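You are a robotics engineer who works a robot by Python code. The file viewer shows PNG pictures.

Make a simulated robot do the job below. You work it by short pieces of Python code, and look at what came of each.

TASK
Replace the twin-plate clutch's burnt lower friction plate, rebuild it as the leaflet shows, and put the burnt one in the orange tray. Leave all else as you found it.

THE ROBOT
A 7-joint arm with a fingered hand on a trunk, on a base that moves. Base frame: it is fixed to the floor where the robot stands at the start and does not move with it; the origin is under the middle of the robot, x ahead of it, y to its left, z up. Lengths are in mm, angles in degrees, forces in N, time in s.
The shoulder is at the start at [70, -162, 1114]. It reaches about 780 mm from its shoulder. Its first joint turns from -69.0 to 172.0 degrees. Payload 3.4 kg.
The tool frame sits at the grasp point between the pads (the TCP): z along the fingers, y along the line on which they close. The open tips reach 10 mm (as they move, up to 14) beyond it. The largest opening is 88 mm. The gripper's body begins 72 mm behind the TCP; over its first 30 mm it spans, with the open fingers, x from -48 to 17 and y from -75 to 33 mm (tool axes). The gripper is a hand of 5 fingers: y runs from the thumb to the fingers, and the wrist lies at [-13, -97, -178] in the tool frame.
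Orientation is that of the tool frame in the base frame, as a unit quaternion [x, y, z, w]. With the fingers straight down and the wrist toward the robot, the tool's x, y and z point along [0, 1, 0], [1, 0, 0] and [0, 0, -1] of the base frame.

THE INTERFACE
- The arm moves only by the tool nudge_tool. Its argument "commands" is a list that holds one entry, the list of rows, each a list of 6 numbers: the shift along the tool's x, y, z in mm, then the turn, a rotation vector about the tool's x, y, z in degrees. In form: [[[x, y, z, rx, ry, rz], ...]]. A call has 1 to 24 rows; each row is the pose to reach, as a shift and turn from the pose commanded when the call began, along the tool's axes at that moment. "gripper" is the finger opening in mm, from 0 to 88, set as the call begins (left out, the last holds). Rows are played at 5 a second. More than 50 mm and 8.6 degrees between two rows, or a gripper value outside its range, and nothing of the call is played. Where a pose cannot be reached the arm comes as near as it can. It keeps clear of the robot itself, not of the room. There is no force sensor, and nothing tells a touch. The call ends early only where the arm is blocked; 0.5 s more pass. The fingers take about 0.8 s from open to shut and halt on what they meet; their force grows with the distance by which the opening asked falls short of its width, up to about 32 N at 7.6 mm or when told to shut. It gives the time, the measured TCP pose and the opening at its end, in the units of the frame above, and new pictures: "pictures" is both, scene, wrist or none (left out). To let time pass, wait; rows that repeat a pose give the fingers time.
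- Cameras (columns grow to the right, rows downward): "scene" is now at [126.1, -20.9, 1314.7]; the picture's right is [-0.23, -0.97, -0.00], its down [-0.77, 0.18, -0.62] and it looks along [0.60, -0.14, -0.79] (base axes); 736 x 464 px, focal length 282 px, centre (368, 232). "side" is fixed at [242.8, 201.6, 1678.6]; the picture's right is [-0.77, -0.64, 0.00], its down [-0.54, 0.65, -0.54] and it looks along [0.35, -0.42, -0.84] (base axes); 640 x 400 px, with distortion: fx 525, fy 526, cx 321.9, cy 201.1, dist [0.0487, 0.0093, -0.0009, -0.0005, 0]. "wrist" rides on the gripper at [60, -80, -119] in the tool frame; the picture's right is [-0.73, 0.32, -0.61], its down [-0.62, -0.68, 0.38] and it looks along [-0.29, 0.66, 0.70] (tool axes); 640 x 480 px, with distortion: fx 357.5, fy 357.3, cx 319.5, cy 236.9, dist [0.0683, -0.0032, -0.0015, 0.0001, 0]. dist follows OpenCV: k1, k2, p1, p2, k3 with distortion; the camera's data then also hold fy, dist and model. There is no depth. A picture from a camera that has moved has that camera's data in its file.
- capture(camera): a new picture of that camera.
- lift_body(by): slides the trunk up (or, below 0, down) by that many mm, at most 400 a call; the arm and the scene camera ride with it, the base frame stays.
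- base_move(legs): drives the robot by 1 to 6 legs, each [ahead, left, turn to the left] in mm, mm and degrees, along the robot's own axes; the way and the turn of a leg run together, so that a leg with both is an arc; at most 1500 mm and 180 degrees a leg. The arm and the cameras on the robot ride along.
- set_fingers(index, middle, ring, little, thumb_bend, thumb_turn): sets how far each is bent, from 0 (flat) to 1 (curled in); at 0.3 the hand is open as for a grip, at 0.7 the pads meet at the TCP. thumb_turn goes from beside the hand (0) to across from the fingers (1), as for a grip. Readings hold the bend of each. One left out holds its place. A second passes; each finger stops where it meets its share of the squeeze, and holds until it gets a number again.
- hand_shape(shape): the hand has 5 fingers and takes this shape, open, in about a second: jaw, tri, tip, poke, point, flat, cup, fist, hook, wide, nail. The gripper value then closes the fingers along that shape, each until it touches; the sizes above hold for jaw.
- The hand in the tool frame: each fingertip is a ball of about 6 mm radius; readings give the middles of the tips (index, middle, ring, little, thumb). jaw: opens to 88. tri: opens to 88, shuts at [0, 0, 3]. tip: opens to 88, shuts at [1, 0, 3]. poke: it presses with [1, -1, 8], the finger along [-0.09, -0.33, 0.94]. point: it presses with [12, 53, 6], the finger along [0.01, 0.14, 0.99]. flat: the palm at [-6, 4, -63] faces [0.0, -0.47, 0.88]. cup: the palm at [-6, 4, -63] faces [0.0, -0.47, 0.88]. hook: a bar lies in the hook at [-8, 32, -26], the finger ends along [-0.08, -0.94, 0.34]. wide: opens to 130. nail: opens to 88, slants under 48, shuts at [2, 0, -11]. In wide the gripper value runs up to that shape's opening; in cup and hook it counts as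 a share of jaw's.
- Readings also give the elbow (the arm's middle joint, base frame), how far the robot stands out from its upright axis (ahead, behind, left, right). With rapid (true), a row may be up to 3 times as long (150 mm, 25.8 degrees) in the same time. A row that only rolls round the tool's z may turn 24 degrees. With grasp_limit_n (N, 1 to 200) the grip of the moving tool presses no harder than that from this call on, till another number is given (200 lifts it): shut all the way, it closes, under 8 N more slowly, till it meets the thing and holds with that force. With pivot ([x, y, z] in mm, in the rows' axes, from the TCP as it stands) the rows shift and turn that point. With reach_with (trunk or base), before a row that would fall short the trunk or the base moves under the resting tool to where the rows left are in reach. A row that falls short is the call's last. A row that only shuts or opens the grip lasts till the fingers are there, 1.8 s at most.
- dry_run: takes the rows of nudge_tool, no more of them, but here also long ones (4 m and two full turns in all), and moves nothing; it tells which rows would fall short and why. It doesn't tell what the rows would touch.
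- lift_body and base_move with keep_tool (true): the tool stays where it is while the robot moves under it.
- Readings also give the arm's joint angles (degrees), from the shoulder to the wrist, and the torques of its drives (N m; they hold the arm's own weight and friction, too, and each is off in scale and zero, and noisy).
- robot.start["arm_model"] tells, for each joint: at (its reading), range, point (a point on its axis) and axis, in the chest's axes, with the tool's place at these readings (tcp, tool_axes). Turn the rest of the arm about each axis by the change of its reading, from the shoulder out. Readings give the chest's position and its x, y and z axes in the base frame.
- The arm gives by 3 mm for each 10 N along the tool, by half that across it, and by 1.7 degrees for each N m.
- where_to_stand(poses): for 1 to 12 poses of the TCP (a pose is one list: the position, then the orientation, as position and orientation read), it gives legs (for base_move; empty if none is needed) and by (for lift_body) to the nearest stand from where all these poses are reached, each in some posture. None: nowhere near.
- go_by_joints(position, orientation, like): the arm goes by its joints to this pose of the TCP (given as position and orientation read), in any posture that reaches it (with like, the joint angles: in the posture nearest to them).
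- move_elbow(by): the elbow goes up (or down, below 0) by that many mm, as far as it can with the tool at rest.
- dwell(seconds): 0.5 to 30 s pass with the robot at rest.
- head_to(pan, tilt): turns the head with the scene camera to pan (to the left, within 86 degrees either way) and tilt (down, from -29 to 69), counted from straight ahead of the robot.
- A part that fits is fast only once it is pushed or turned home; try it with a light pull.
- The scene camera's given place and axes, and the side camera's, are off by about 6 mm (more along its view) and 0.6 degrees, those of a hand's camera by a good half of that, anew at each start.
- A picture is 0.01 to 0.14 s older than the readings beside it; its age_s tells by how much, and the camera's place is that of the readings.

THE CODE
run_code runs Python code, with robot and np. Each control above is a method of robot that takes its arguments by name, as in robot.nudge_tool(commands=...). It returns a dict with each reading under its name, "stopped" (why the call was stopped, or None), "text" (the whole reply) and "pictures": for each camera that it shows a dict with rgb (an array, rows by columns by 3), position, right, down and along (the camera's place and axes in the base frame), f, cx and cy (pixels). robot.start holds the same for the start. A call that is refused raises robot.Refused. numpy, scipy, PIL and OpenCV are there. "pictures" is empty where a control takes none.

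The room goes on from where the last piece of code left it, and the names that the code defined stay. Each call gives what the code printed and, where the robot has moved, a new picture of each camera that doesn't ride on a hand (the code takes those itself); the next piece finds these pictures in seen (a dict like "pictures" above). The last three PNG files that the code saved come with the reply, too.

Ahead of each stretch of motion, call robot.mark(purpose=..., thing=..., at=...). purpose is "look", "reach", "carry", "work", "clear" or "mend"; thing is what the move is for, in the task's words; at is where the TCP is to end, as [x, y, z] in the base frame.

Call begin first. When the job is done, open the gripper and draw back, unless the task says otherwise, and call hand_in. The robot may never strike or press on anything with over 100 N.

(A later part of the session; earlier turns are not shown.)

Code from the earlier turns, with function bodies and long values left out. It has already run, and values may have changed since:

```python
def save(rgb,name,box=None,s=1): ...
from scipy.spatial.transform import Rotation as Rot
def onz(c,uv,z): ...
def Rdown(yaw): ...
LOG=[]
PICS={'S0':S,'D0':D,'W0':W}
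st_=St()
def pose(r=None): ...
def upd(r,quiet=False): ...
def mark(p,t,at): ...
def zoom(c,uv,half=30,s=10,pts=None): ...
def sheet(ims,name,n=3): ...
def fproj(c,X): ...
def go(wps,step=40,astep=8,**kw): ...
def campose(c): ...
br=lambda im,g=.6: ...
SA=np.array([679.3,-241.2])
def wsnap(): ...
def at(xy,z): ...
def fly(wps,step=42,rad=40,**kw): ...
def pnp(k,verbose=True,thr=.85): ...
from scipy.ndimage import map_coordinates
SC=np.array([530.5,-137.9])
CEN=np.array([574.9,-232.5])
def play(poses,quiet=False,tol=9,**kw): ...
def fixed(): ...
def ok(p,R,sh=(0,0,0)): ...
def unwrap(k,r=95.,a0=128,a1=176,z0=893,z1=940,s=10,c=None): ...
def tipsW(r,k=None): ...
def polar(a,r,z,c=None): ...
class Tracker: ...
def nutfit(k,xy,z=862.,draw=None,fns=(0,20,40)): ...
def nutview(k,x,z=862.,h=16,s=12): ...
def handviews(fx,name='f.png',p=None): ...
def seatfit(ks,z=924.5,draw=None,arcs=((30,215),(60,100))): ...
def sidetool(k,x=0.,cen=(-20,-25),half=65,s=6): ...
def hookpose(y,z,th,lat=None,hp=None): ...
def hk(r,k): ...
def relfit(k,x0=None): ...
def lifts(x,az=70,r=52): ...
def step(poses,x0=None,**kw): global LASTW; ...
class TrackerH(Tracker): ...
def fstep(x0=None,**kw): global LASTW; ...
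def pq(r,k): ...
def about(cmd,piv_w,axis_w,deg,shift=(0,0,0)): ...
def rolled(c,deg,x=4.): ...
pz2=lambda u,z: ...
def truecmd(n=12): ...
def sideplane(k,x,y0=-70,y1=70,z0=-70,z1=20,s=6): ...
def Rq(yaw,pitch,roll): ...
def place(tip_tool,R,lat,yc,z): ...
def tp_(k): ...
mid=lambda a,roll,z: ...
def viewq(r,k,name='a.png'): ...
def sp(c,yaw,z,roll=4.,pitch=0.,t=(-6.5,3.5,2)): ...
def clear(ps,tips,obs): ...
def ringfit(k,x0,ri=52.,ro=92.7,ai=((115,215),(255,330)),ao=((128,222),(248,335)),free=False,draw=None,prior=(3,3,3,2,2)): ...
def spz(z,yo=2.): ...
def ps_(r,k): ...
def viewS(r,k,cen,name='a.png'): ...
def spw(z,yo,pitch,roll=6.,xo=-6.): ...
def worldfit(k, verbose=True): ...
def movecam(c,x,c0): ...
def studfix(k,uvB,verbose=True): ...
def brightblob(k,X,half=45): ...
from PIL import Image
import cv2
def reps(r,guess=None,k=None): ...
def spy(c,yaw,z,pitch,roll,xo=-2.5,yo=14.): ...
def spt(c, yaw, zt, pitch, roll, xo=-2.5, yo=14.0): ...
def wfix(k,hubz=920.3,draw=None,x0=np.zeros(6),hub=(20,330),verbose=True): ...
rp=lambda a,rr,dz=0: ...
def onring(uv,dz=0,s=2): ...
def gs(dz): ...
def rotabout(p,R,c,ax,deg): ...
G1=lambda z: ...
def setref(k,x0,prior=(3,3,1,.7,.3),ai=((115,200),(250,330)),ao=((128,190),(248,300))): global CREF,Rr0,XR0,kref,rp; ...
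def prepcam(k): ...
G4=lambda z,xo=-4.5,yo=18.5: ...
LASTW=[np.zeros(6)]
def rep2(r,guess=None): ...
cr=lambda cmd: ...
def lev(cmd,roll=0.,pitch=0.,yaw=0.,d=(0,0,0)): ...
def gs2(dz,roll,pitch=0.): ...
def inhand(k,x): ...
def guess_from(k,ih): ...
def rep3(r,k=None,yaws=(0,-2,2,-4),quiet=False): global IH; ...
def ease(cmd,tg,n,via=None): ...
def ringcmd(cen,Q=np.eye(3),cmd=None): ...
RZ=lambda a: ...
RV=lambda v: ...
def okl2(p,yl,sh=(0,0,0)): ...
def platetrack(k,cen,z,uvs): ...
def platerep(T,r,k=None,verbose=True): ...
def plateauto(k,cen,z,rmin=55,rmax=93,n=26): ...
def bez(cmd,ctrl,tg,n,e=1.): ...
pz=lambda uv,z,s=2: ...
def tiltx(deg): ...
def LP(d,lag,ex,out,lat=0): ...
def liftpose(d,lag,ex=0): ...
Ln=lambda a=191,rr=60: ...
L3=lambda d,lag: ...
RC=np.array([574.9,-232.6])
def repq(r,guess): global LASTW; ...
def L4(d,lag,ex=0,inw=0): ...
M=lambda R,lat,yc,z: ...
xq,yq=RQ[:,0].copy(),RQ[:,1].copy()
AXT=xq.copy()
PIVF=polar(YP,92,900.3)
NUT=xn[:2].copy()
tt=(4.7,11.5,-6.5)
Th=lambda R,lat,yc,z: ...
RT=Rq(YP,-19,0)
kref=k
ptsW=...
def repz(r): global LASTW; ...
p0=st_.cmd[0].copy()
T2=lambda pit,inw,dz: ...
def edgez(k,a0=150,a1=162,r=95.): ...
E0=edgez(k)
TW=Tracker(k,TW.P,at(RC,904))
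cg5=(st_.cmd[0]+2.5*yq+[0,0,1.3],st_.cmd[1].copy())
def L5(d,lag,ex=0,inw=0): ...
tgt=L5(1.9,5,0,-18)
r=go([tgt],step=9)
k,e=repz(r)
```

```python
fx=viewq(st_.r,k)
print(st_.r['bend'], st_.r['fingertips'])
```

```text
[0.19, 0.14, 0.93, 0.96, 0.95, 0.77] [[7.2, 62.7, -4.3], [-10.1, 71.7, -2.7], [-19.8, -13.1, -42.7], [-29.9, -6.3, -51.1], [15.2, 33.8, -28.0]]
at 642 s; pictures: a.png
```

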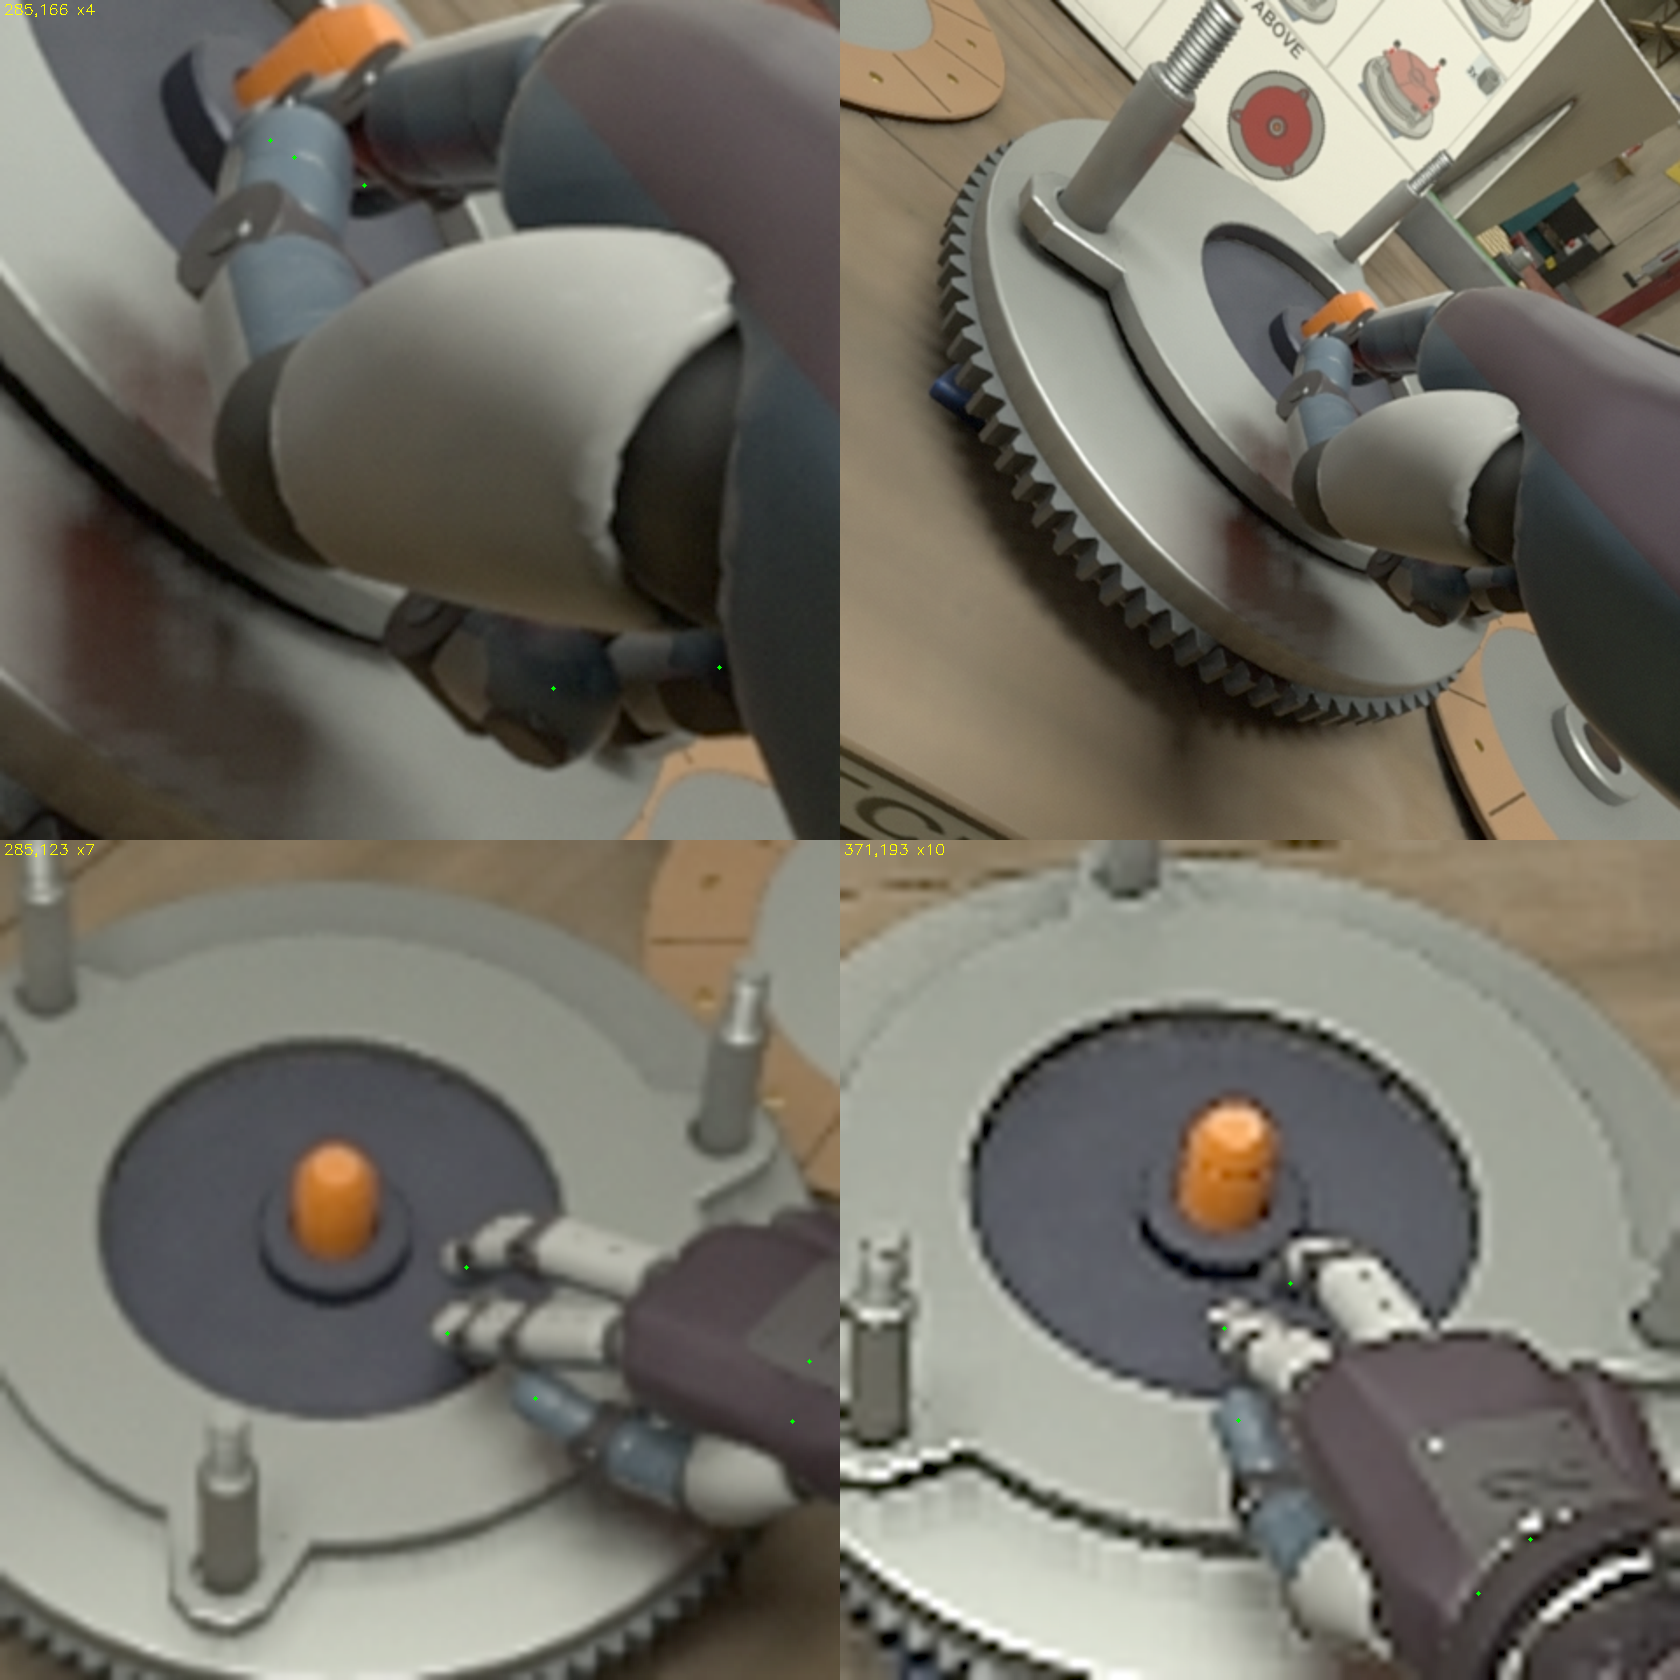

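```python
print(type(LOG),len(LOG)); 
def shortlog(i0,i1):
    for i in range(i0,i1):
        r_=LOG[i]
        p_=np.array(r_['position']); R_=Rot.from_quat(r_['orientation']).as_matrix(); T=p_+np.array(r_['fingertips'])@R_.T; d=T-at(CEN,0)
        print(i,r_['time'],r_['shape'],'gap',r_['finger_gap'],'bend',r_['bend'],'pitch %.1f'%np.degrees(np.arcsin(-R_[2,1])),'rho',np.round(np.hypot(d[:,0],d[:,1]),1)[[0,1,2,4]],'z',np.round(T[[0,1,2,4],2],1),'th',r_['fingertips'][4])
shortlog(len(LOG)-22,len(LOG))
seen_={}
for r_ in LOG:
    if r_['shape'] in ('tip','tri','jaw') : seen_.setdefault((r_['shape'],int(r_['finger_gap']//8)),r_['fingertips'])
for k_,v in sorted(seen_.items()): print(k_,v)
```

```text
<class 'list'> 442
420 614.2 fingers gap 118.6 bend [0.01, 0.72, 0.68, 0.96, 0.34, 0.97] pitch 11.8 rho [ 27.4  74.7  71.  130.2] z [929.3 929.7 930.3 936.6] th [-0.4, -51.1, 1.5]
421 615.4 fingers gap 118.4 bend [0.01, 0.68, 0.68, 0.96, 0.35, 0.97] pitch -3.4 rho [ 27.9  52.   53.  111.6] z [947.9 918.3 920.7 917.1] th [-0.4, -51.1, 1.5]
422 616.3 fingers gap 118.4 bend [0.01, 0.68, 0.68, 0.96, 0.35, 0.97] pitch -3.6 rho [ 30.   52.7  51.6 111. ] z [937.3 906.7 909.1 905.8] th [-0.4, -51.1, 1.5]
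423 617.4 fingers gap 118.4 bend [0.01, 0.65, 0.65, 0.96, 0.35, 0.97] pitch -4.2 rho [ 25.6  56.8  56.6 118.7] z [937.8 905.8 907.9 905. ] th [-0.4, -51.1, 1.5]
424 618.6 fingers gap 94.2 bend [0.01, 0.6, 0.59, 0.96, 0.34, 1.0] pitch -4.3 rho [23.3 58.5 55.9 98.4] z [940.5 906.4 907.6 904.2] th [-1.4, -25.3, 6.6]
425 620.5 fingers gap 61.7 bend [0.01, 0.62, 0.71, 0.96, 0.78, 1.0] pitch -1.1 rho [24.5 61.  68.5 65.3] z [948.6 916.1 923.9 926.6] th [-0.2, 6.3, -1.2]
426 622.2 fingers gap 59.4 bend [0.01, 0.7, 0.71, 0.96, 0.76, 1.0] pitch -15.8 rho [ 31.4  98.8 102.4  92.6] z [969.7 921.8 928.9 931.5] th [1.4, 9.5, -1.2]
427 623.5 fingers gap 45.4 bend [0.24, 0.3, 0.87, 0.96, 0.75, 1.0] pitch -15.8 rho [ 47.3  52.4 127.2 104.9] z [943.6 936.2 950.5 924.6] th [-0.2, -4.2, 1.5]
428 624.2 fingers gap 45.6 bend [0.24, 0.25, 0.93, 0.96, 0.75, 1.0] pitch -15.8 rho [ 48.5  47.4 128.7 106.1] z [936.1 933.1 955.5 917.1] th [-0.2, -4.2, 1.5]
429 625.1 fingers gap 45.1 bend [0.24, 0.25, 0.93, 0.96, 0.75, 1.0] pitch -15.8 rho [ 45.3  43.5 124.3 101.3] z [921.1 918.1 942.1 902.2] th [0.2, -3.0, 1.8]
430 626.5 fingers gap 52.7 bend [0.24, 0.25, 0.93, 0.96, 0.69, 1.0] pitch -15.1 rho [ 34.2  32.2 112.7  98.1] z [925.7 922.7 947.5 903.7] th [-0.9, -11.7, 3.3]
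431 627.8 fingers gap 60.5 bend [0.19, 0.2, 0.93, 0.96, 0.7, 0.99] pitch -15.1 rho [ 27.7  23.8 109.7  96.1] z [929.8 926.3 946.8 901.6] th [0.5, -12.9, 4.4]
432 629.6 fingers gap 63.9 bend [0.19, 0.2, 0.93, 0.96, 0.7, 0.98] pitch -14.2 rho [ 24.8  21.2 106.7  96.6] z [934.7 931.1 953.  905.5] th [2.6, -16.1, 5.7]
433 630.8 fingers gap 63.8 bend [0.19, 0.2, 0.93, 0.96, 0.7, 0.98] pitch -13.6 rho [ 25.7  20.9 106.2  97.1] z [941.3 937.7 960.5 913. ] th [2.6, -16.1, 5.7]
434 631.8 fingers gap 63.6 bend [0.19, 0.2, 0.93, 0.96, 0.7, 0.98] pitch -13.6 rho [ 26.1  21.3 106.6  97.5] z [941.5 937.9 960.7 913.2] th [2.6, -16.1, 5.7]
435 633.7 fingers gap 24.4 bend [0.19, 0.2, 0.93, 0.96, 0.82, 0.96] pitch -9.7 rho [ 36.7  32.8 116.4  74.8] z [945.8 942.2 970.8 945.9] th [12.5, 25.0, -10.8]
436 634.7 fingers gap 35.5 bend [0.19, 0.14, 0.93, 0.96, 0.82, 1.0] pitch -9.7 rho [ 36.8  25.6 116.5  85.9] z [946.  946.4 971.  939.6] th [4.7, 11.5, -6.5]
437 636.4 fingers gap 35.8 bend [0.19, 0.14, 0.93, 0.96, 0.82, 1.0] pitch 3.3 rho [ 48.9  36.7 119.5  97.8] z [914.5 912.8 957.1 919.6] th [4.7, 11.5, -6.5]
438 638.0 fingers gap 35.8 bend [0.19, 0.14, 0.93, 0.96, 0.82, 1.0] pitch -18.8 rho [ 54.6  43.8 137.4 102.6] z [919.5 920.9 931.4 905.1] th [4.7, 11.5, -6.5]
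439 639.3 fingers gap 39.0 bend [0.19, 0.14, 0.93, 0.96, 0.8, 1.0] pitch -15.9 rho [ 48.   36.2 129.1  97.6] z [918.3 919.1 934.4 903.2] th [4.3, 9.1, -3.8]
440 640.9 fingers gap 38.0 bend [0.19, 0.14, 0.93, 0.96, 0.78, 0.98] pitch -13.6 rho [ 45.9  33.6 125.9  96.2] z [924.5 924.9 943.7 912.9] th [8.3, 9.6, -5.2]
441 641.8 fingers gap 23.1 bend [0.19, 0.14, 0.93, 0.96, 0.95, 0.77] pitch -14.4 rho [ 53.6  42.  134.5  88.3] z [927.7 928.2 945.8 943.5] th [15.2, 33.8, -28.0]
('jaw', 3) [[4.7, 24.4, 5.1], [-8.9, 24.3, 3.8], [-23.6, 28.5, -0.2], [-35.5, 19.3, -10.3], [-0.6, -25.1, 3.4]]
('jaw', 4) [[5.0, 24.6, 3.2], [-10.0, 24.9, 3.1], [-23.6, 28.5, -0.2], [-35.5, 19.3, -10.3], [-0.4, -23.8, 3.4]]
('jaw', 7) [[5.5, 35.8, 4.5], [-8.3, 35.5, 3.7], [-22.6, 35.7, 0.0], [-35.8, 37.2, -10.6], [0.4, -36.4, 1.8]]
('jaw', 8) [[5.1, 37.9, 3.9], [-10.2, 38.0, 2.7], [-23.5, 38.0, -0.1], [-37.1, 37.9, -12.5], [0.0, -39.6, 3.2]]
('jaw', 10) [[5.1, 49.2, 1.7], [-8.6, 50.0, 2.7], [-23.3, 50.0, 0.1], [-36.9, 48.4, -15.9], [-0.2, -49.8, 1.6]]
('jaw', 11) [[5.1, 49.2, 1.7], [-8.6, 50.0, 2.7], [-23.3, 50.0, 0.1], [-36.9, 48.4, -15.9], [-0.2, -49.8, 1.6]]
('tip', 1) [[0.5, 11.2, 3.1], [-7.6, -2.9, -42.9], [-21.2, -6.2, -48.7], [-30.4, -6.9, -55.7], [0.2, -12.4, 2.3]]
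('tip', 2) [[-0.3, 17.1, 4.1], [-7.1, -3.1, -41.3], [-20.5, -5.6, -48.8], [-31.5, -5.9, -54.0], [1.4, -17.8, 2.5]]
('tip', 3) [[0.1, 19.2, 2.9], [-7.1, -4.0, -40.4], [-20.9, -6.3, -45.8], [-30.0, -6.8, -51.8], [-0.7, -21.3, 1.4]]
('tip', 9) [[0.1, 49.2, 2.2], [-8.0, -3.5, -36.5], [-20.7, -6.1, -40.0], [-29.6, -8.0, -47.3], [-0.1, -48.9, 0.2]]
('tip', 10) [[0.5, 49.0, 1.9], [-7.3, -2.5, -39.7], [-20.9, -4.1, -46.7], [-31.0, -5.9, -52.1], [0.6, -49.8, 1.3]]
('tri', 0) [[8.2, 3.8, 4.4], [-6.4, 9.9, 3.7], [-21.0, -5.8, -46.6], [-29.8, -6.3, -52.0], [-0.2, -7.8, 3.0]]
('tri', 1) [[8.3, 13.2, 4.4], [-5.6, 13.7, 4.1], [-21.1, -3.9, -52.5], [-30.6, -5.9, -58.6], [-1.6, -12.4, 1.5]]
('tri', 2) [[7.1, 12.3, 3.0], [-7.1, 11.8, 2.8], [-21.2, -5.6, -51.2], [-29.8, -5.5, -54.9], [0.1, -12.9, 2.1]]
('tri', 3) [[6.8, 21.0, 3.9], [-6.6, 21.0, 2.4], [-20.4, -5.4, -45.8], [-29.8, -6.3, -52.0], [0.5, -21.5, 2.9]]
('tri', 4) [[8.6, 23.9, 2.9], [-7.1, 23.4, 2.9], [-21.5, -6.3, -46.3], [-31.0, -8.1, -52.1], [-0.5, -28.2, 2.4]]
('tri', 5) [[7.8, 29.8, 4.2], [-8.3, 27.9, 3.2], [-21.1, -6.2, -48.1], [-29.8, -7.5, -53.9], [-0.9, -28.5, 4.0]]
('tri', 6) [[7.2, 31.3, 3.5], [-6.6, 29.9, 3.0], [-20.7, -6.3, -48.8], [-29.8, -6.9, -54.5], [0.3, -29.7, 3.3]]
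('tri', 7) [[7.7, 37.1, 4.2], [-7.4, 36.7, 2.8], [-21.4, -5.4, -46.0], [-30.7, -7.3, -51.1], [-0.3, -37.7, 3.5]]
('tri', 8) [[6.9, 40.9, 2.9], [-7.8, 40.6, 2.3], [-21.4, -6.1, -46.2], [-30.7, -7.3, -51.1], [-0.3, -42.4, 2.4]]
('tri', 9) [[8.5, 44.0, 3.1], [-6.0, 43.8, 2.8], [-20.5, -6.3, -46.3], [-30.8, -7.7, -52.0], [0.1, -44.5, 1.8]]
('tri', 10) [[7.3, 49.1, 2.4], [-7.2, 49.6, 3.2], [-20.6, -7.2, -43.9], [-31.1, -7.1, -47.4], [-0.2, -49.8, 1.6]]
at 642 s; pictures: none, as the robot has not moved
```

```python
for i,r_ in enumerate(LOG):
    if 150<i<330:
        p_=np.array(r_['position']); R_=Rot.from_quat(r_['orientation']).as_matrix(); T=p_+np.array(r_['fingertips'])@R_.T; d=T-at(CEN,0)
        yaw=np.degrees(np.arctan2(R_[1,1],R_[0,1]))
        if np.hypot(*(p_[:2]-CEN[:2]))<130 and p_[2]<960:
            print(i,r_['time'],r_['shape'][:4],'g',r_['finger_gap'],'y%.0f p%.0f r%.0f'%(yaw,np.degrees(np.arcsin(-R_[2,1])),np.degrees(np.arcsin(R_[2,0]))),'rho',np.round(np.hypot(d[:,0],d[:,1]))[[0,1,2,4]].astype(int),'z',np.round(T[[0,1,2,4],2]-900).astype(int))
```

```text
3 43]
212 353.3 tip g 24.5 y-13 p5 r-0 rho [46 33 19 42] z [29 72 79 32]
213 354.2 tip g 24.5 y-13 p5 r-0 rho [44 34 20 44] z [20 63 70 22]
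214 355.4 tip g 16.3 y-13 p5 r-0 rho [44 33 20 41] z [20 67 74 22]
215 359.4 tip g 16.1 y84 p5 r-0 rho [43 34 21 46] z [37 90 96 39]
216 360.6 tip g 15.6 y84 p5 r-0 rho [37 28 16 42] z [19 73 79 23]
217 361.6 tip g 22.4 y84 p5 r-0 rho [38 28 16 42] z [20 73 79 23]
220 368.6 fing g 57.5 y-36 p-0 r-0 rho [ 38  43  47 111] z [46 50 54 48]
221 369.9 fing g 57.5 y-36 p-0 r-0 rho [ 38  38  29 111] z [46 47 53 48]
222 371.2 fing g 57.3 y-29 p-3 r-0 rho [ 36  36  24 109] z [34 35 43 32]
223 371.7 fing g 57.3 y-29 p-3 r-0 rho [ 36  36  25 109] z [34 35 43 32]
224 372.4 fing g 57.3 y-29 p-3 r0 rho [ 37  35  23 109] z [26 26 34 24]
226 375.3 fing g 57.7 y-29 p-3 r0 rho [ 36  36  24 109] z [34 35 43 32]
227 376.5 fing g 57.7 y-29 p-3 r0 rho [ 38  37  26 110] z [18 19 27 17]
228 377.8 fing g 34.9 y-29 p-3 r0 rho [49 50 29 97] z [18 20 29 17]
229 378.1 fing g 34.9 y-29 p-3 r0 rho [49 50 29 98] z [18 20 29 17]
230 379.6 fing g 34.9 y-29 p-3 r0 rho [49 50 29 98] z [19 20 29 17]
231 381.2 fing g 34.9 y-29 p0 r0 rho [50 49 29 99] z [26 28 35 27]
232 381.8 fing g 15.7 y-29 p-0 r0 rho [55 53 28 82] z [32 35 41 38]
233 383.2 fing g 0.0 y-29 p-0 r0 rho [71 78 29 80] z [34 37 39 34]
234 384.5 fing g 55.9 y-29 p-0 r0 rho [ 46  20  26 115] z [33 34 50 33]
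235 386.1 fing g 56.0 y-29 p-9 r31 rho [ 38  24  32 106] z [40 57 45 24]
236 386.9 fing g 55.9 y-29 p-9 r31 rho [ 38  24  31 106] z [39 56 44 23]
237 387.9 fing g 51.4 y-29 p-9 r31 rho [ 42  24  31 106] z [39 56 44 23]
238 388.8 fing g 58.0 y-29 p-7 r31 rho [ 43  23  32 115] z [26 42 30 11]
239 389.8 fing g 57.1 y-29 p-7 r31 rho [ 43  24  32 114] z [26 42 30 11]
240 390.7 fing g 57.6 y-29 p-8 r31 rho [ 44  22  31 115] z [20 37 25  6]
241 391.7 fing g 57.7 y-29 p-7 r28 rho [ 43  20  29 115] z [20 38 27  8]
242 393.2 fing g 57.2 y-29 p-8 r27 rho [ 42  20  29 113] z [20 38 27  7]
243 394.6 fing g 55.2 y-29 p-8 r27 rho [ 43  22  32 112] z [20 39 28  9]
244 395.9 fing g 44.8 y-29 p-8 r27 rho [ 47  22  31 106] z [21 39 28  8]
245 396.7 fing g 51.5 y-29 p-5 r27 rho [ 40  22  31 107] z [20 36 26 12]
246 398.0 fing g 33.9 y-29 p-4 r27 rho [48 20 31 96] z [19 34 24 11]
247 398.8 fing g 33.9 y-29 p-5 r27 rho [48 20 32 96] z [19 34 24 11]
248 400.2 fing g 33.9 y-29 p-5 r27 rho [49 19 31 96] z [21 36 26 13]
249 402.5 fing g 21.1 y-29 p-1 r27 rho [57 19 33 92] z [31 44 34 31]
250 403.4 fing g 3.5 y-29 p-1 r27 rho [56 21 33 75] z [36 48 38 38]
251 404.8 fing g 58.9 y-29 p-1 r27 rho [ 45  20  32 118] z [37 48 39 34]
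252 405.5 fing g 63.4 y-29 p1 r21 rho [ 42  20  30 119] z [34 46 38 34]
253 406.4 fing g 63.1 y-29 p-1 r22 rho [ 42  20  30 120] z [24 37 28 21]
254 407.2 fing g 63.5 y-29 p-2 r23 rho [ 40  20  30 120] z [19 33 25 16]
255 408.2 fing g 55.8 y-29 p-2 r23 rho [ 48  20  30 117] z [20 35 26 18]
256 408.8 fing g 55.8 y-29 p-2 r23 rho [ 48  20  30 117] z [20 35 26 18]
257 409.5 fing g 58.7 y-29 p-2 r23 rho [ 48  18  30 121] z [20 35 26 18]
258 410.1 fing g 59.2 y-29 p-2 r23 rho [ 49  18  30 121] z [19 34 26 16]
259 411.0 fing g 74.7 y-29 p-2 r23 rho [ 49  18  30 136] z [19 34 26 20]
260 412.1 fing g 59.0 y-29 p-1 r23 rho [ 40  38  38 113] z [20 34 26 21]
261 413.7 fing g 50.9 y-29 p-1 r23 rho [ 48  37  37 113] z [20 35 26 22]
262 415.0 fing g 57.1 y-29 p-2 r23 rho [ 50  29  33 122] z [18 37 28 22]
263 418.0 fing g 45.9 y38 p4 r-19 rho [ 55  36  25 115] z [40 57 61 49]
264 419.2 fing g 87.5 y38 p4 r-19 rho [ 23  36  31 115] z [35 57 48 50]
265 420.2 fing g 121.2 y38 p4 r-19 rho [ 35  36  46 114] z [37 43 37 35]
266 421.1 fing g 125.7 y38 p4 r-19 rho [ 42  39  44 113] z [26 29 23 22]
267 422.0 fing g 125.7 y38 p3 r-19 rho [ 42  39  44 112] z [25 27 22 19]
268 423.2 fing g 125.7 y39 p4 r-19 rho [ 36  26  50 128] z [26 28 20 21]
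269 423.8 fing g 125.7 y39 p3 r-19 rho [ 34  23  50 131] z [26 29 20 21]
270 425.1 fing g 89.2 y39 p4 r-19 rho [32 18 49 99] z [27 30 20 13]
271 425.9 fing g 90.7 y39 p3 r-19 rho [33 19 49 97] z [28 30 19 13]
272 426.8 fing g 89.6 y39 p5 r-18 rho [32 18 51 99] z [27 29 20 16]
273 427.5 fing g 89.7 y39 p6 r-18 rho [32 20 49 98] z [28 30 22 19]
274 428.9 fing g 91.0 y39 p5 r-19 rho [34 20 50 99] z [25 27 20 15]
275 429.7 fing g 115.8 y39 p5 r-19 rho [ 35  26  49 120] z [24 26 20 19]
276 430.2 fing g 115.9 y39 p5 r-19 rho [ 35  24  49 119] z [24 25 20 20]
277 430.9 fing g 116.1 y39 p5 r-19 rho [ 35  24  49 120] z [24 25 20 21]
278 431.6 fing g 116.1 y39 p5 r-19 rho [ 35  24  49 120] z [24 25 20 21]
279 432.3 fing g 116.1 y39 p5 r-19 rho [ 35  24  49 120] z [24 25 20 21]
280 433.1 fing g 116.1 y39 p-2 r-19 rho [ 33  21  50 121] z [32 34 21 13]
281 434.3 fing g 79.6 y38 p-2 r-19 rho [34 16 52 95] z [31 34 20 10]
282 435.4 fing g 77.6 y38 p1 r-19 rho [32 15 51 92] z [30 32 20 13]
283 436.2 fing g 77.5 y39 p2 r-19 rho [32 15 51 93] z [28 30 20 13]
284 437.4 fing g 77.5 y39 p5 r-18 rho [32 16 49 93] z [32 33 25 21]
285 438.6 fing g 77.9 y39 p8 r-18 rho [33 16 49 94] z [36 36 32 28]
286 439.6 fing g 48.9 y39 p8 r-18 rho [36 15 50 94] z [23 38 33 29]
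287 440.6 fing g 44.1 y39 p8 r-18 rho [40 16 49 94] z [23 38 33 30]
288 441.6 fing g 44.2 y39 p7 r-18 rho [40 16 49 95] z [19 35 28 26]
289 442.2 fing g 44.2 y38 p5 r-18 rho [40 16 49 94] z [19 38 29 25]
290 442.8 fing g 44.2 y39 p7 r-18 rho [40 15 50 94] z [20 35 29 26]
291 444.0 fing g 91.4 y38 p7 r-18 rho [ 32  18  35 130] z [22 36 31 35]
292 445.0 fing g 90.8 y38 p7 r-18 rho [ 32  16  36 130] z [46 61 55 59]
293 446.2 fing g 70.1 y38 p7 r-18 rho [ 39  30  37 119] z [43 46 56 56]
294 448.9 fing g 71.7 y98 p-1 r4 rho [45 36 41 44] z [51 50 52 50]
295 449.7 fing g 72.5 y98 p-0 r4 rho [45 36 41 44] z [51 49 52 50]
296 451.0 fing g 75.8 y98 p-1 r6 rho [50 38 43 42] z [34 30 32 30]
297 451.8 fing g 81.7 y98 p-0 r6 rho [59 41 45 40] z [41 35 37 38]
298 452.8 fing g 69.2 y98 p-0 r6 rho [45 40 45 40] z [37 35 37 38]
299 453.5 fing g 69.2 y98 p-0 r6 rho [44 40 45 41] z [28 27 28 29]
300 454.6 fing g 69.4 y98 p-1 r6 rho [45 40 45 40] z [22 20 22 22]
301 455.4 fing g 65.4 y98 p-1 r6 rho [46 39 43 38] z [21 19 22 21]
302 456.4 fing g 76.0 y99 p-1 r5 rho [48 42 46 47] z [22 20 21 18]
303 457.4 fing g 76.1 y99 p-2 r5 rho [48 42 46 47] z [22 20 21 18]
304 458.3 fing g 76.0 y97 p-1 r6 rho [48 43 47 46] z [24 21 22 19]
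305 459.4 fing g 75.4 y98 p1 r6 rho [47 44 46 48] z [23 19 20 19]
306 460.0 fing g 75.4 y99 p1 r6 rho [46 45 46 48] z [23 20 21 19]
307 460.8 fing g 74.6 y99 p0 r6 rho [46 44 45 49] z [25 20 21 18]
308 461.7 fing g 75.3 y97 p1 r6 rho [46 46 46 46] z [27 24 25 20]
309 462.2 fing g 75.5 y97 p2 r6 rho [45 45 46 46] z [28 25 25 22]
310 462.9 fing g 75.5 y97 p1 r6 rho [47 47 46 45] z [27 23 24 20]
311 463.9 fing g 75.3 y97 p2 r6 rho [46 47 47 46] z [31 27 28 25]
312 464.9 fing g 75.3 y97 p2 r6 rho [46 47 47 46] z [31 27 28 25]
313 466.1 fing g 75.4 y97 p0 r6 rho [47 47 47 45] z [30 26 26 21]
314 467.3 fing g 62.4 y98 p-0 r6 rho [40 36 42 37] z [26 20 22 29]
315 468.8 fing g 56.6 y118 p4 r5 rho [39 36 41 31] z [25 20 24 36]
316 470.1 fing g 63.8 y118 p4 r5 rho [43 45 47 35] z [25 22 25 35]
317 471.1 fing g 63.7 y118 p3 r5 rho [42 44 47 36] z [22 19 22 31]
318 472.4 fing g 74.6 y119 p3 r4 rho [48 47 48 44] z [26 20 22 25]
319 473.8 fing g 77.5 y117 p3 r5 rho [47 47 46 46] z [26 18 22 20]
320 475.1 fing g 77.5 y118 p3 r6 rho [47 48 47 45] z [26 17 20 19]
321 475.9 fing g 77.7 y118 p4 r6 rho [47 48 47 47] z [29 20 23 23]
322 477.2 fing g 77.9 y118 p4 r6 rho [47 47 48 45] z [41 31 35 35]
323 479.4 fing g 78.5 y109 p3 r6 rho [48 46 46 46] z [31 21 27 25]
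324 480.7 fing g 76.0 y109 p-1 r5 rho [47 48 47 43] z [31 19 27 21]
325 482.0 fing g 53.3 y110 p-0 r5 rho [33 48 42 39] z [21 20 24 26]
326 483.5 fing g 53.0 y97 p0 r4 rho [35 47 44 32] z [23 21 25 32]
327 484.9 fing g 70.3 y97 p0 r4 rho [44 40 46 42] z [26 21 26 26]
328 485.8 fing g 65.9 y97 p1 r4 rho [40 45 46 41] z [24 23 25 25]
329 486.9 fing g 66.5 y97 p-0 r4 rho [44 46 48 37] z [23 21 23 23]
at 642 s; pictures: none, as the robot has not moved
```

```python
print('nut',[(y,ok(at(NUT,912.5),Rdown(y))) for y in (75,87,100)])
for ph in (55,62,70):
    print(ph,'place',[(y,ok(polar(ph+6,44,912.5),Rdown(y))) for y in (ph-90,ph-60,ph+50,ph+60,ph+66)])
    print('   hook',[(pt,ok(polar(ph,101,903)-Rq(ph,pt,0)@np.array([-8,18,-10.]),Rq(ph,pt,0))) for pt in (-20,-10,0,8,15,25)])
```

```text
nut [(75, '.'), (87, '.'), (100, '.')]
55 place [(-35, '.'), (-5, '.'), (105, '.'), (115, '.'), (121, '.')]
   hook [(-20, '.'), (-10, '.'), (0, '.'), (8, '.'), (15, '.'), (25, '.')]
62 place [(-28, '.'), (2, '.'), (112, '.'), (122, '.'), (128, '.')]
   hook [(-20, '.'), (-10, '.'), (0, '.'), (8, '.'), (15, '.'), (25, '.')]
70 place [(-20, '.'), (10, '.'), (120, '.'), (130, '.'), (136, '.')]
   hook [(-20, '.'), (-10, '.'), (0, '.'), (8, '.'), (15, '.'), (25, '.')]
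at 642 s; pictures: scene, side
```

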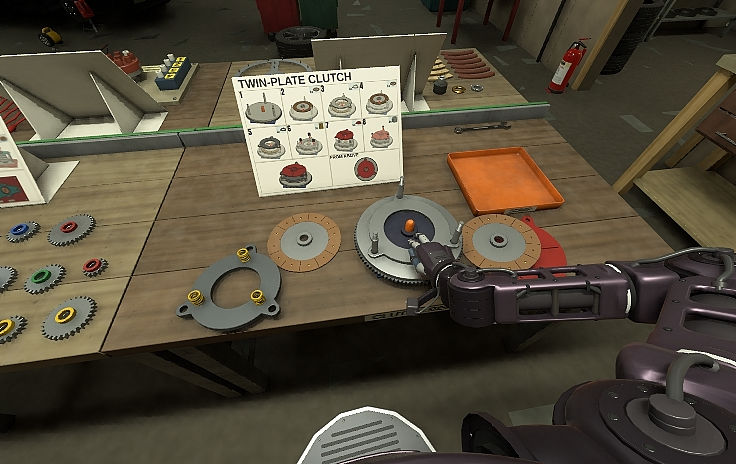

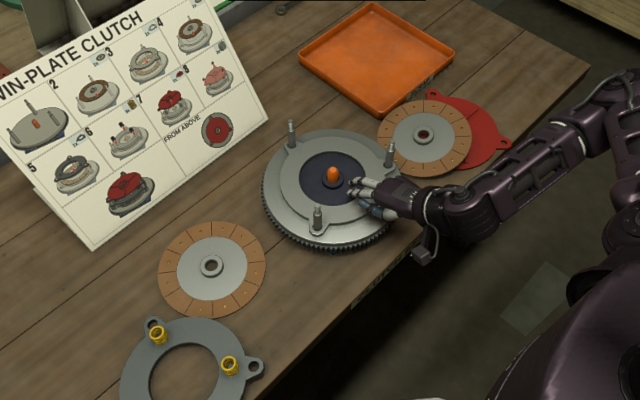

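```python
p0,R0=st_.cmd
mark('reach','nut',at(NUT,912))
r=fly([(p0+[3,-1,24],Rq(3,-10,0)),(np.array([500,-227,955.]),Rdown(35))],step=30,rad=20,quiet=True)
r=upd(robot.hand_shape(shape='tip'),True)
R87=Rdown(87)
r=fly([(at(NUT,948),Rdown(76)),(at(NUT,930),R87)],gripper=26,grasp_limit_n=6,rad=10,quiet=True)
print(r['fingertips'])
k=wsnap(); pnp(k); wfix(k,hubz=908.3); xn,q=nutfit(k,NUT,912.3,fns=(4,24,44)); print(xn,q,tipsW(r,k)[[0,4]])
sheet([nutview(k,list(xn),912.3,h=20),np.array(Image.fromarray(br(PICS[k]['rgb'],.8)))],'a.png',2)
```

```text
[[-0.5, 18.7, 3.2], [-6.9, -3.4, -38.4], [-21.0, -5.8, -46.8], [-31.3, -7.3, -51.9], [-0.1, -19.3, 1.7]]
W326 n 6 med 0.55 sg [0.47 0.52 0.67] tcp [ 522.79 -232.66  929.38] -cmd [ 0.49 -2.06 -0.62] rot [0.24 0.26 0.31]
W326 wfix [ 0.36  2.77 -2.12  0.    0.04 -0.06] 0 11:0.23 1:0.90 5:0.06 tcp-reading [ 0.4 -4.6  1.6] tcp-cmd [ 0.1 -4.8  1.5]
[ 522.8 -229.7   54.9] 4.81 [[ 523.8 -216.8  928.4]
 [ 521.6 -254.7  929.7]]
at 646 s; pictures: scene, side, a.png
```

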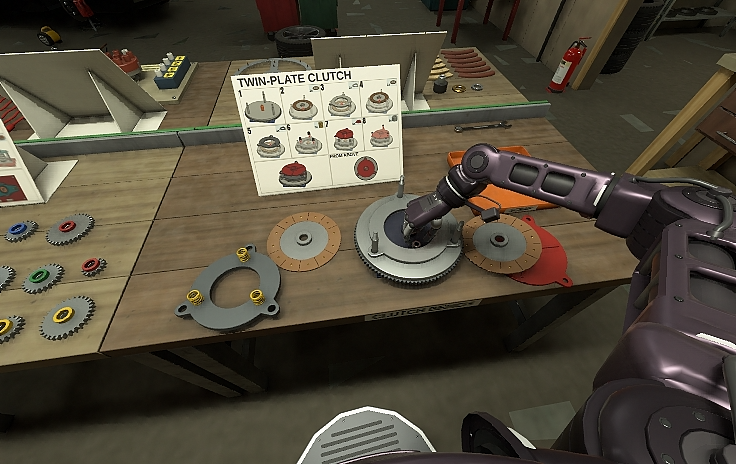

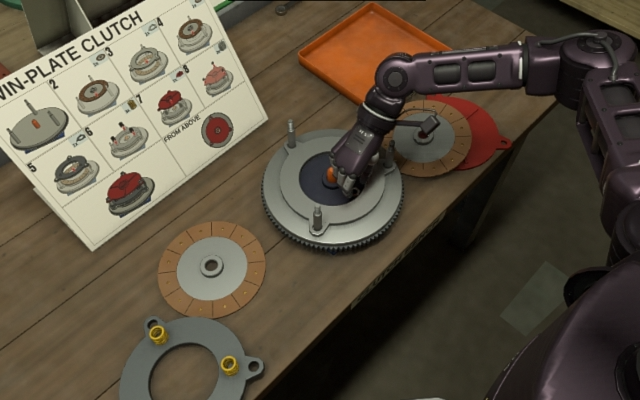

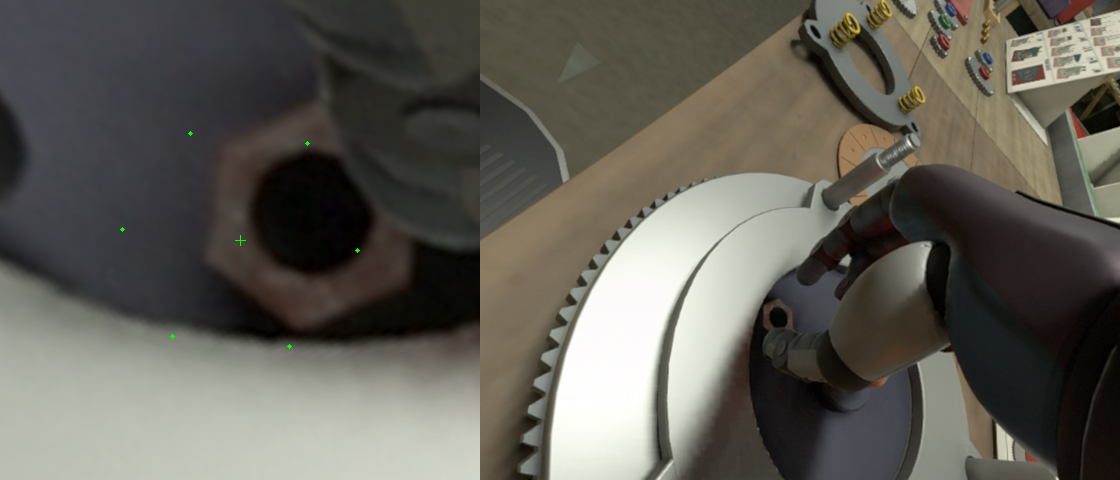

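```python
c=PICS[k]; P_=np.array([[525.05,-235.8,912.3]]); uv=fproj(c,P_)[0]; pnp(k)
u=onz(c,uv,912.3); T=tipsW(r,k); print(u,(T[0]+T[4])/2)
xn,q=nutfit(k,u[:2],912.3,fns=(57,)); print(xn,q)
d=u[:2]-((T[0]+T[4])/2)[:2]; print(d)
pg=np.r_[st_.cmd[0][:2]+d+[.4,0],912.6]
r=play([(pg+[0,0,9],R87),(pg+[0,0,2],R87),(pg,R87)],quiet=True)
r=play([(pg,R87)]*4,quiet=True,gripper=10,grasp_limit_n=6); print(r['finger_gap'],r['fingertips'][0],r['fingertips'][4])
mark('carry','nut',polar(68,44,912.6))
r=play([(pg+[.5,0,6],R87),(pg+[1,1,14],R87)],quiet=True); print(r['finger_gap'])
k=wsnap(); c=PICS[k]; sheet([br(zoom(c,fproj(c,tipsW(r,k)[[0,4]].mean(0)[None])[0],50,8,pts=fproj(c,tipsW(r,k))),.7)],'a.png',1)
```

```text
W326 n 6 med 0.55 sg [0.47 0.52 0.67] tcp [ 522.81 -232.66  929.38] -cmd [ 0.51 -2.06 -0.62] rot [0.24 0.26 0.31]
[ 524.37 -234.22  912.3 ] [ 523.1  -232.95  926.9 ]
[ 524.3 -234.3   57.1] 3.15
[ 1.27 -1.27]
14.7 [0.1, 13.0, 2.7] [-0.3, -13.1, 1.8]
14.7
at 650 s; pictures: scene, side, a.png
```

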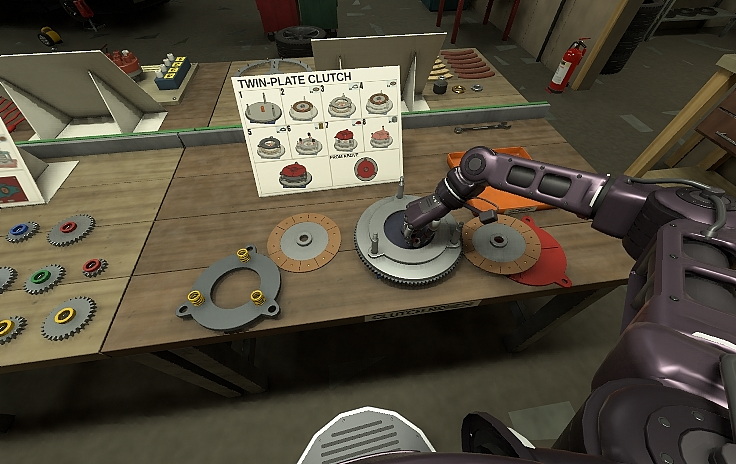

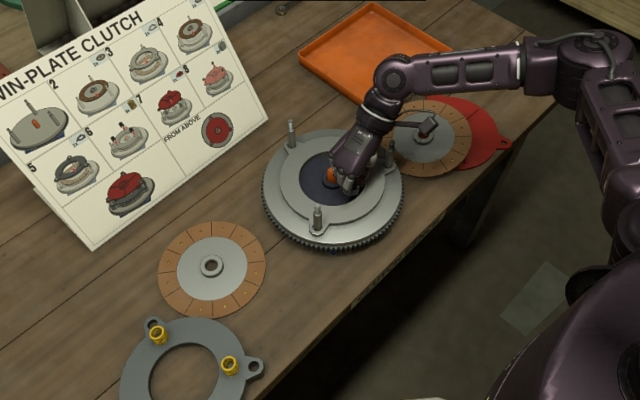

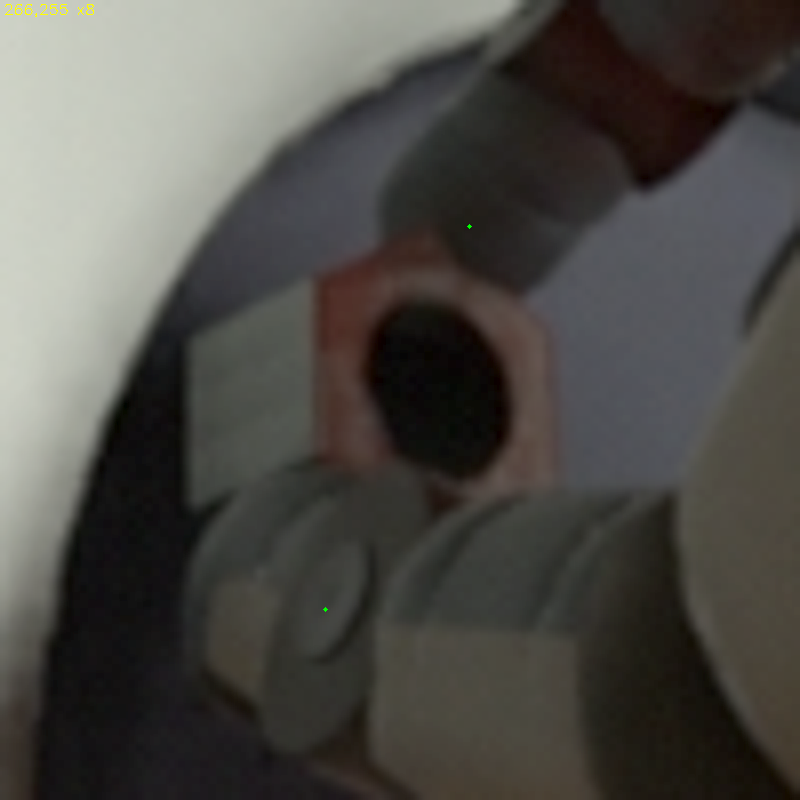

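```python
PH=62.; AN=68.
ofs=np.array([-.3,1.6,0])
ps=[(polar(a,rr,z)+ofs,Rdown(y)) for a,rr,z,y in ((165,50,932,94),(142,49,934,102),(116,47,934,110),(92,45,931,117),(75,44.3,925,123),(AN,44,919,127),(AN,44,914.5,128),(AN,44,912.6,128),(AN,44,912.3,128))]
r=play(ps,quiet=True); print(r['finger_gap'],pose()[0]-st_.cmd[0])
k=wsnap(); pnp(k); c=PICS[k]; T=tipsW(r,k); print(T[[0,4]],np.hypot(*(T[[0,4]]-at(CEN,0))[:,:2].T))
sheet([br(zoom(c,fproj(c,T[[0,4]].mean(0)[None])[0],80,6,pts=fproj(c,T)),.7)],'a.png',1)
```

```text
15.5 [-0.58  2.2   0.7 ]
W328 pnp: only 1
[[ 582.6 -180.4  908.7]
 [ 599.7 -198.4  909. ]] [52.67 42.16]
at 652 s; pictures: scene, side, a.png
```

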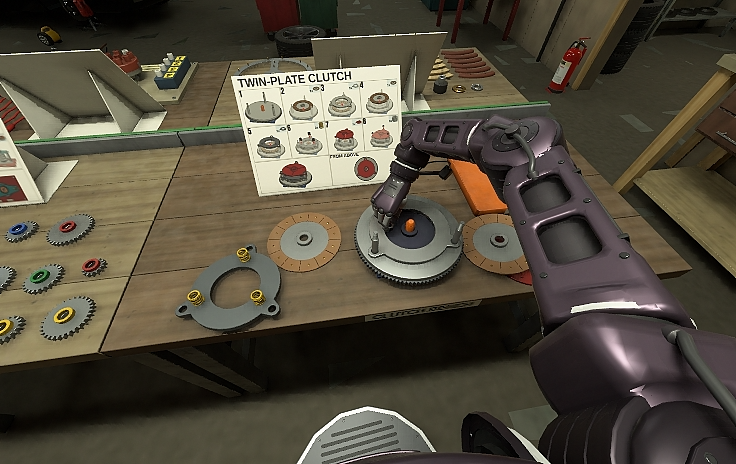

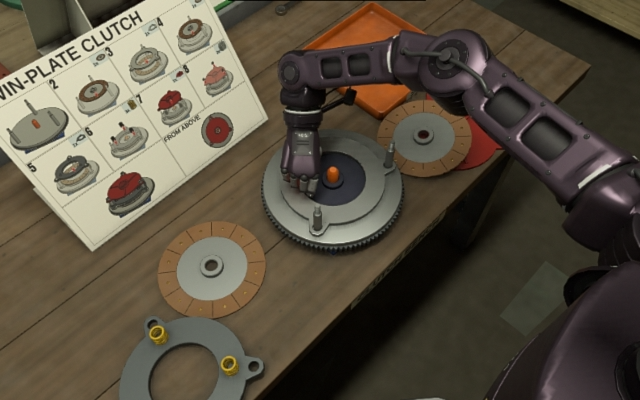

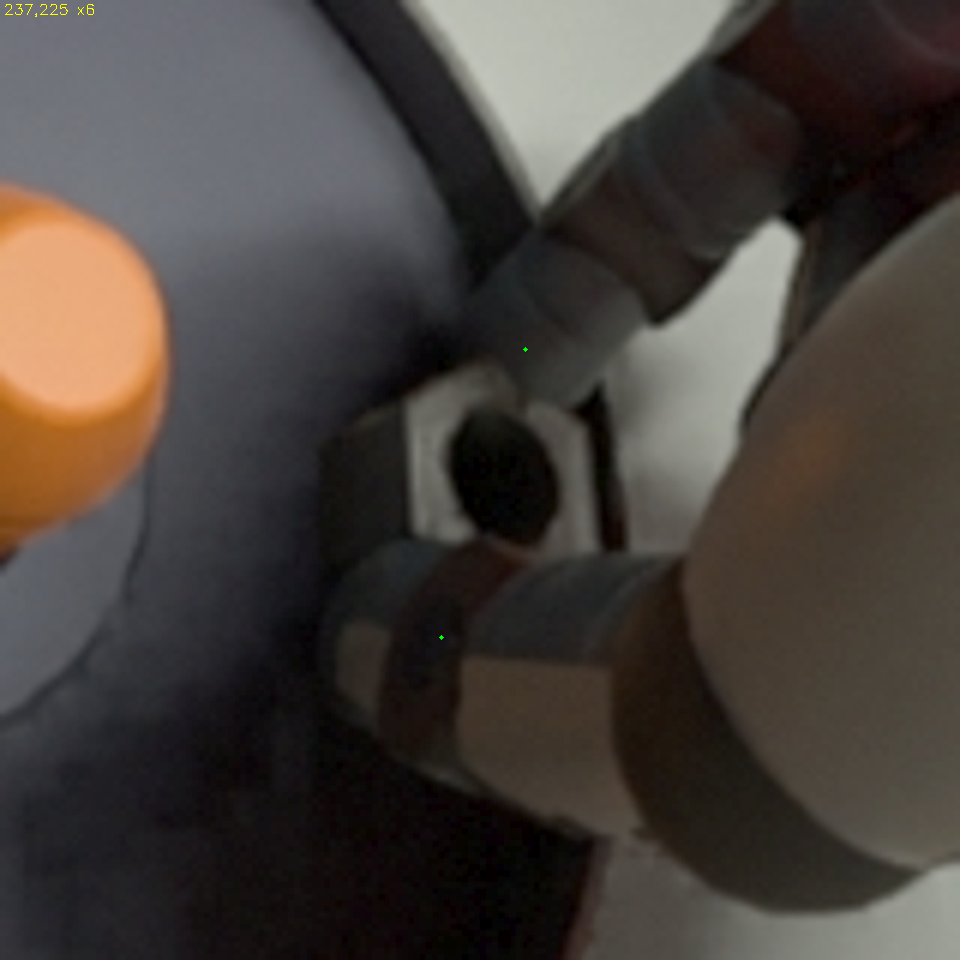

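```python
p0,R0=st_.cmd
mark('clear','nut',p0+[0,0,15])
r=play([(p0,R0),(p0,R0),(p0+[0,-.5,6],R0),(p0+[0,-.5,17],R0)],quiet=True,gripper=21)
tg=(polar(PH,86,938),Rq(PH,-5,0))
mark('reach','intermediate ring',tg[0])
r=fly([(polar(66,58,940),Rdown(112)),tg],quiet=True,rad=10)
r=upd(robot.hand_shape(shape='hook'),True); print(r['fingertips'],r['bend'],r['finger_gap'])
k=wsnap(); pnp(k); c=PICS[k]; T=tipsW(r,k); print(T)
fx=fixed(); d=PICS[fx[1]]; pnp(fx[1],False); s_=PICS[fx[0]]
sheet([br(zoom(c,fproj(c,T[[1]])[0],70,6,pts=fproj(c,T)),.6),np.array(Image.fromarray(br(c['rgb'],.7)).crop((80,0,560,480)).resize((840,840),Image.BICUBIC)),br(zoom(d,fproj(d,T[[1]])[0],42,10,pts=fproj(d,T)),.7),br(zoom(s_,fproj(s_,T[[1]])[0],30,14,pts=fproj(s_,T)),.7)],'a.png',2)
```

```text
[[6.6, 27.5, -14.5], [-8.9, 31.8, -7.8], [-23.7, 27.6, -11.0], [-40.8, 22.2, -24.0], [41.6, 42.3, -34.8]] [0.59, 0.52, 0.55, 0.61, 0.73, 0.17] 39.8
W329 n 36 med 0.37 sg [0.31 0.3  0.2 ] tcp [ 615.54 -157.36  937.06] -cmd [ 0.27 -0.69 -0.94] rot [0.36 0.22 0.22]
[[ 621.9 -131.3  954. ]
 [ 637.9 -134.1  947.7]
 [ 648.9 -145.   950.4]
 [ 661.1 -158.8  962.7]
 [ 597.1 -103.6  975.8]]
at 658 s; pictures: scene, side, a.png
```

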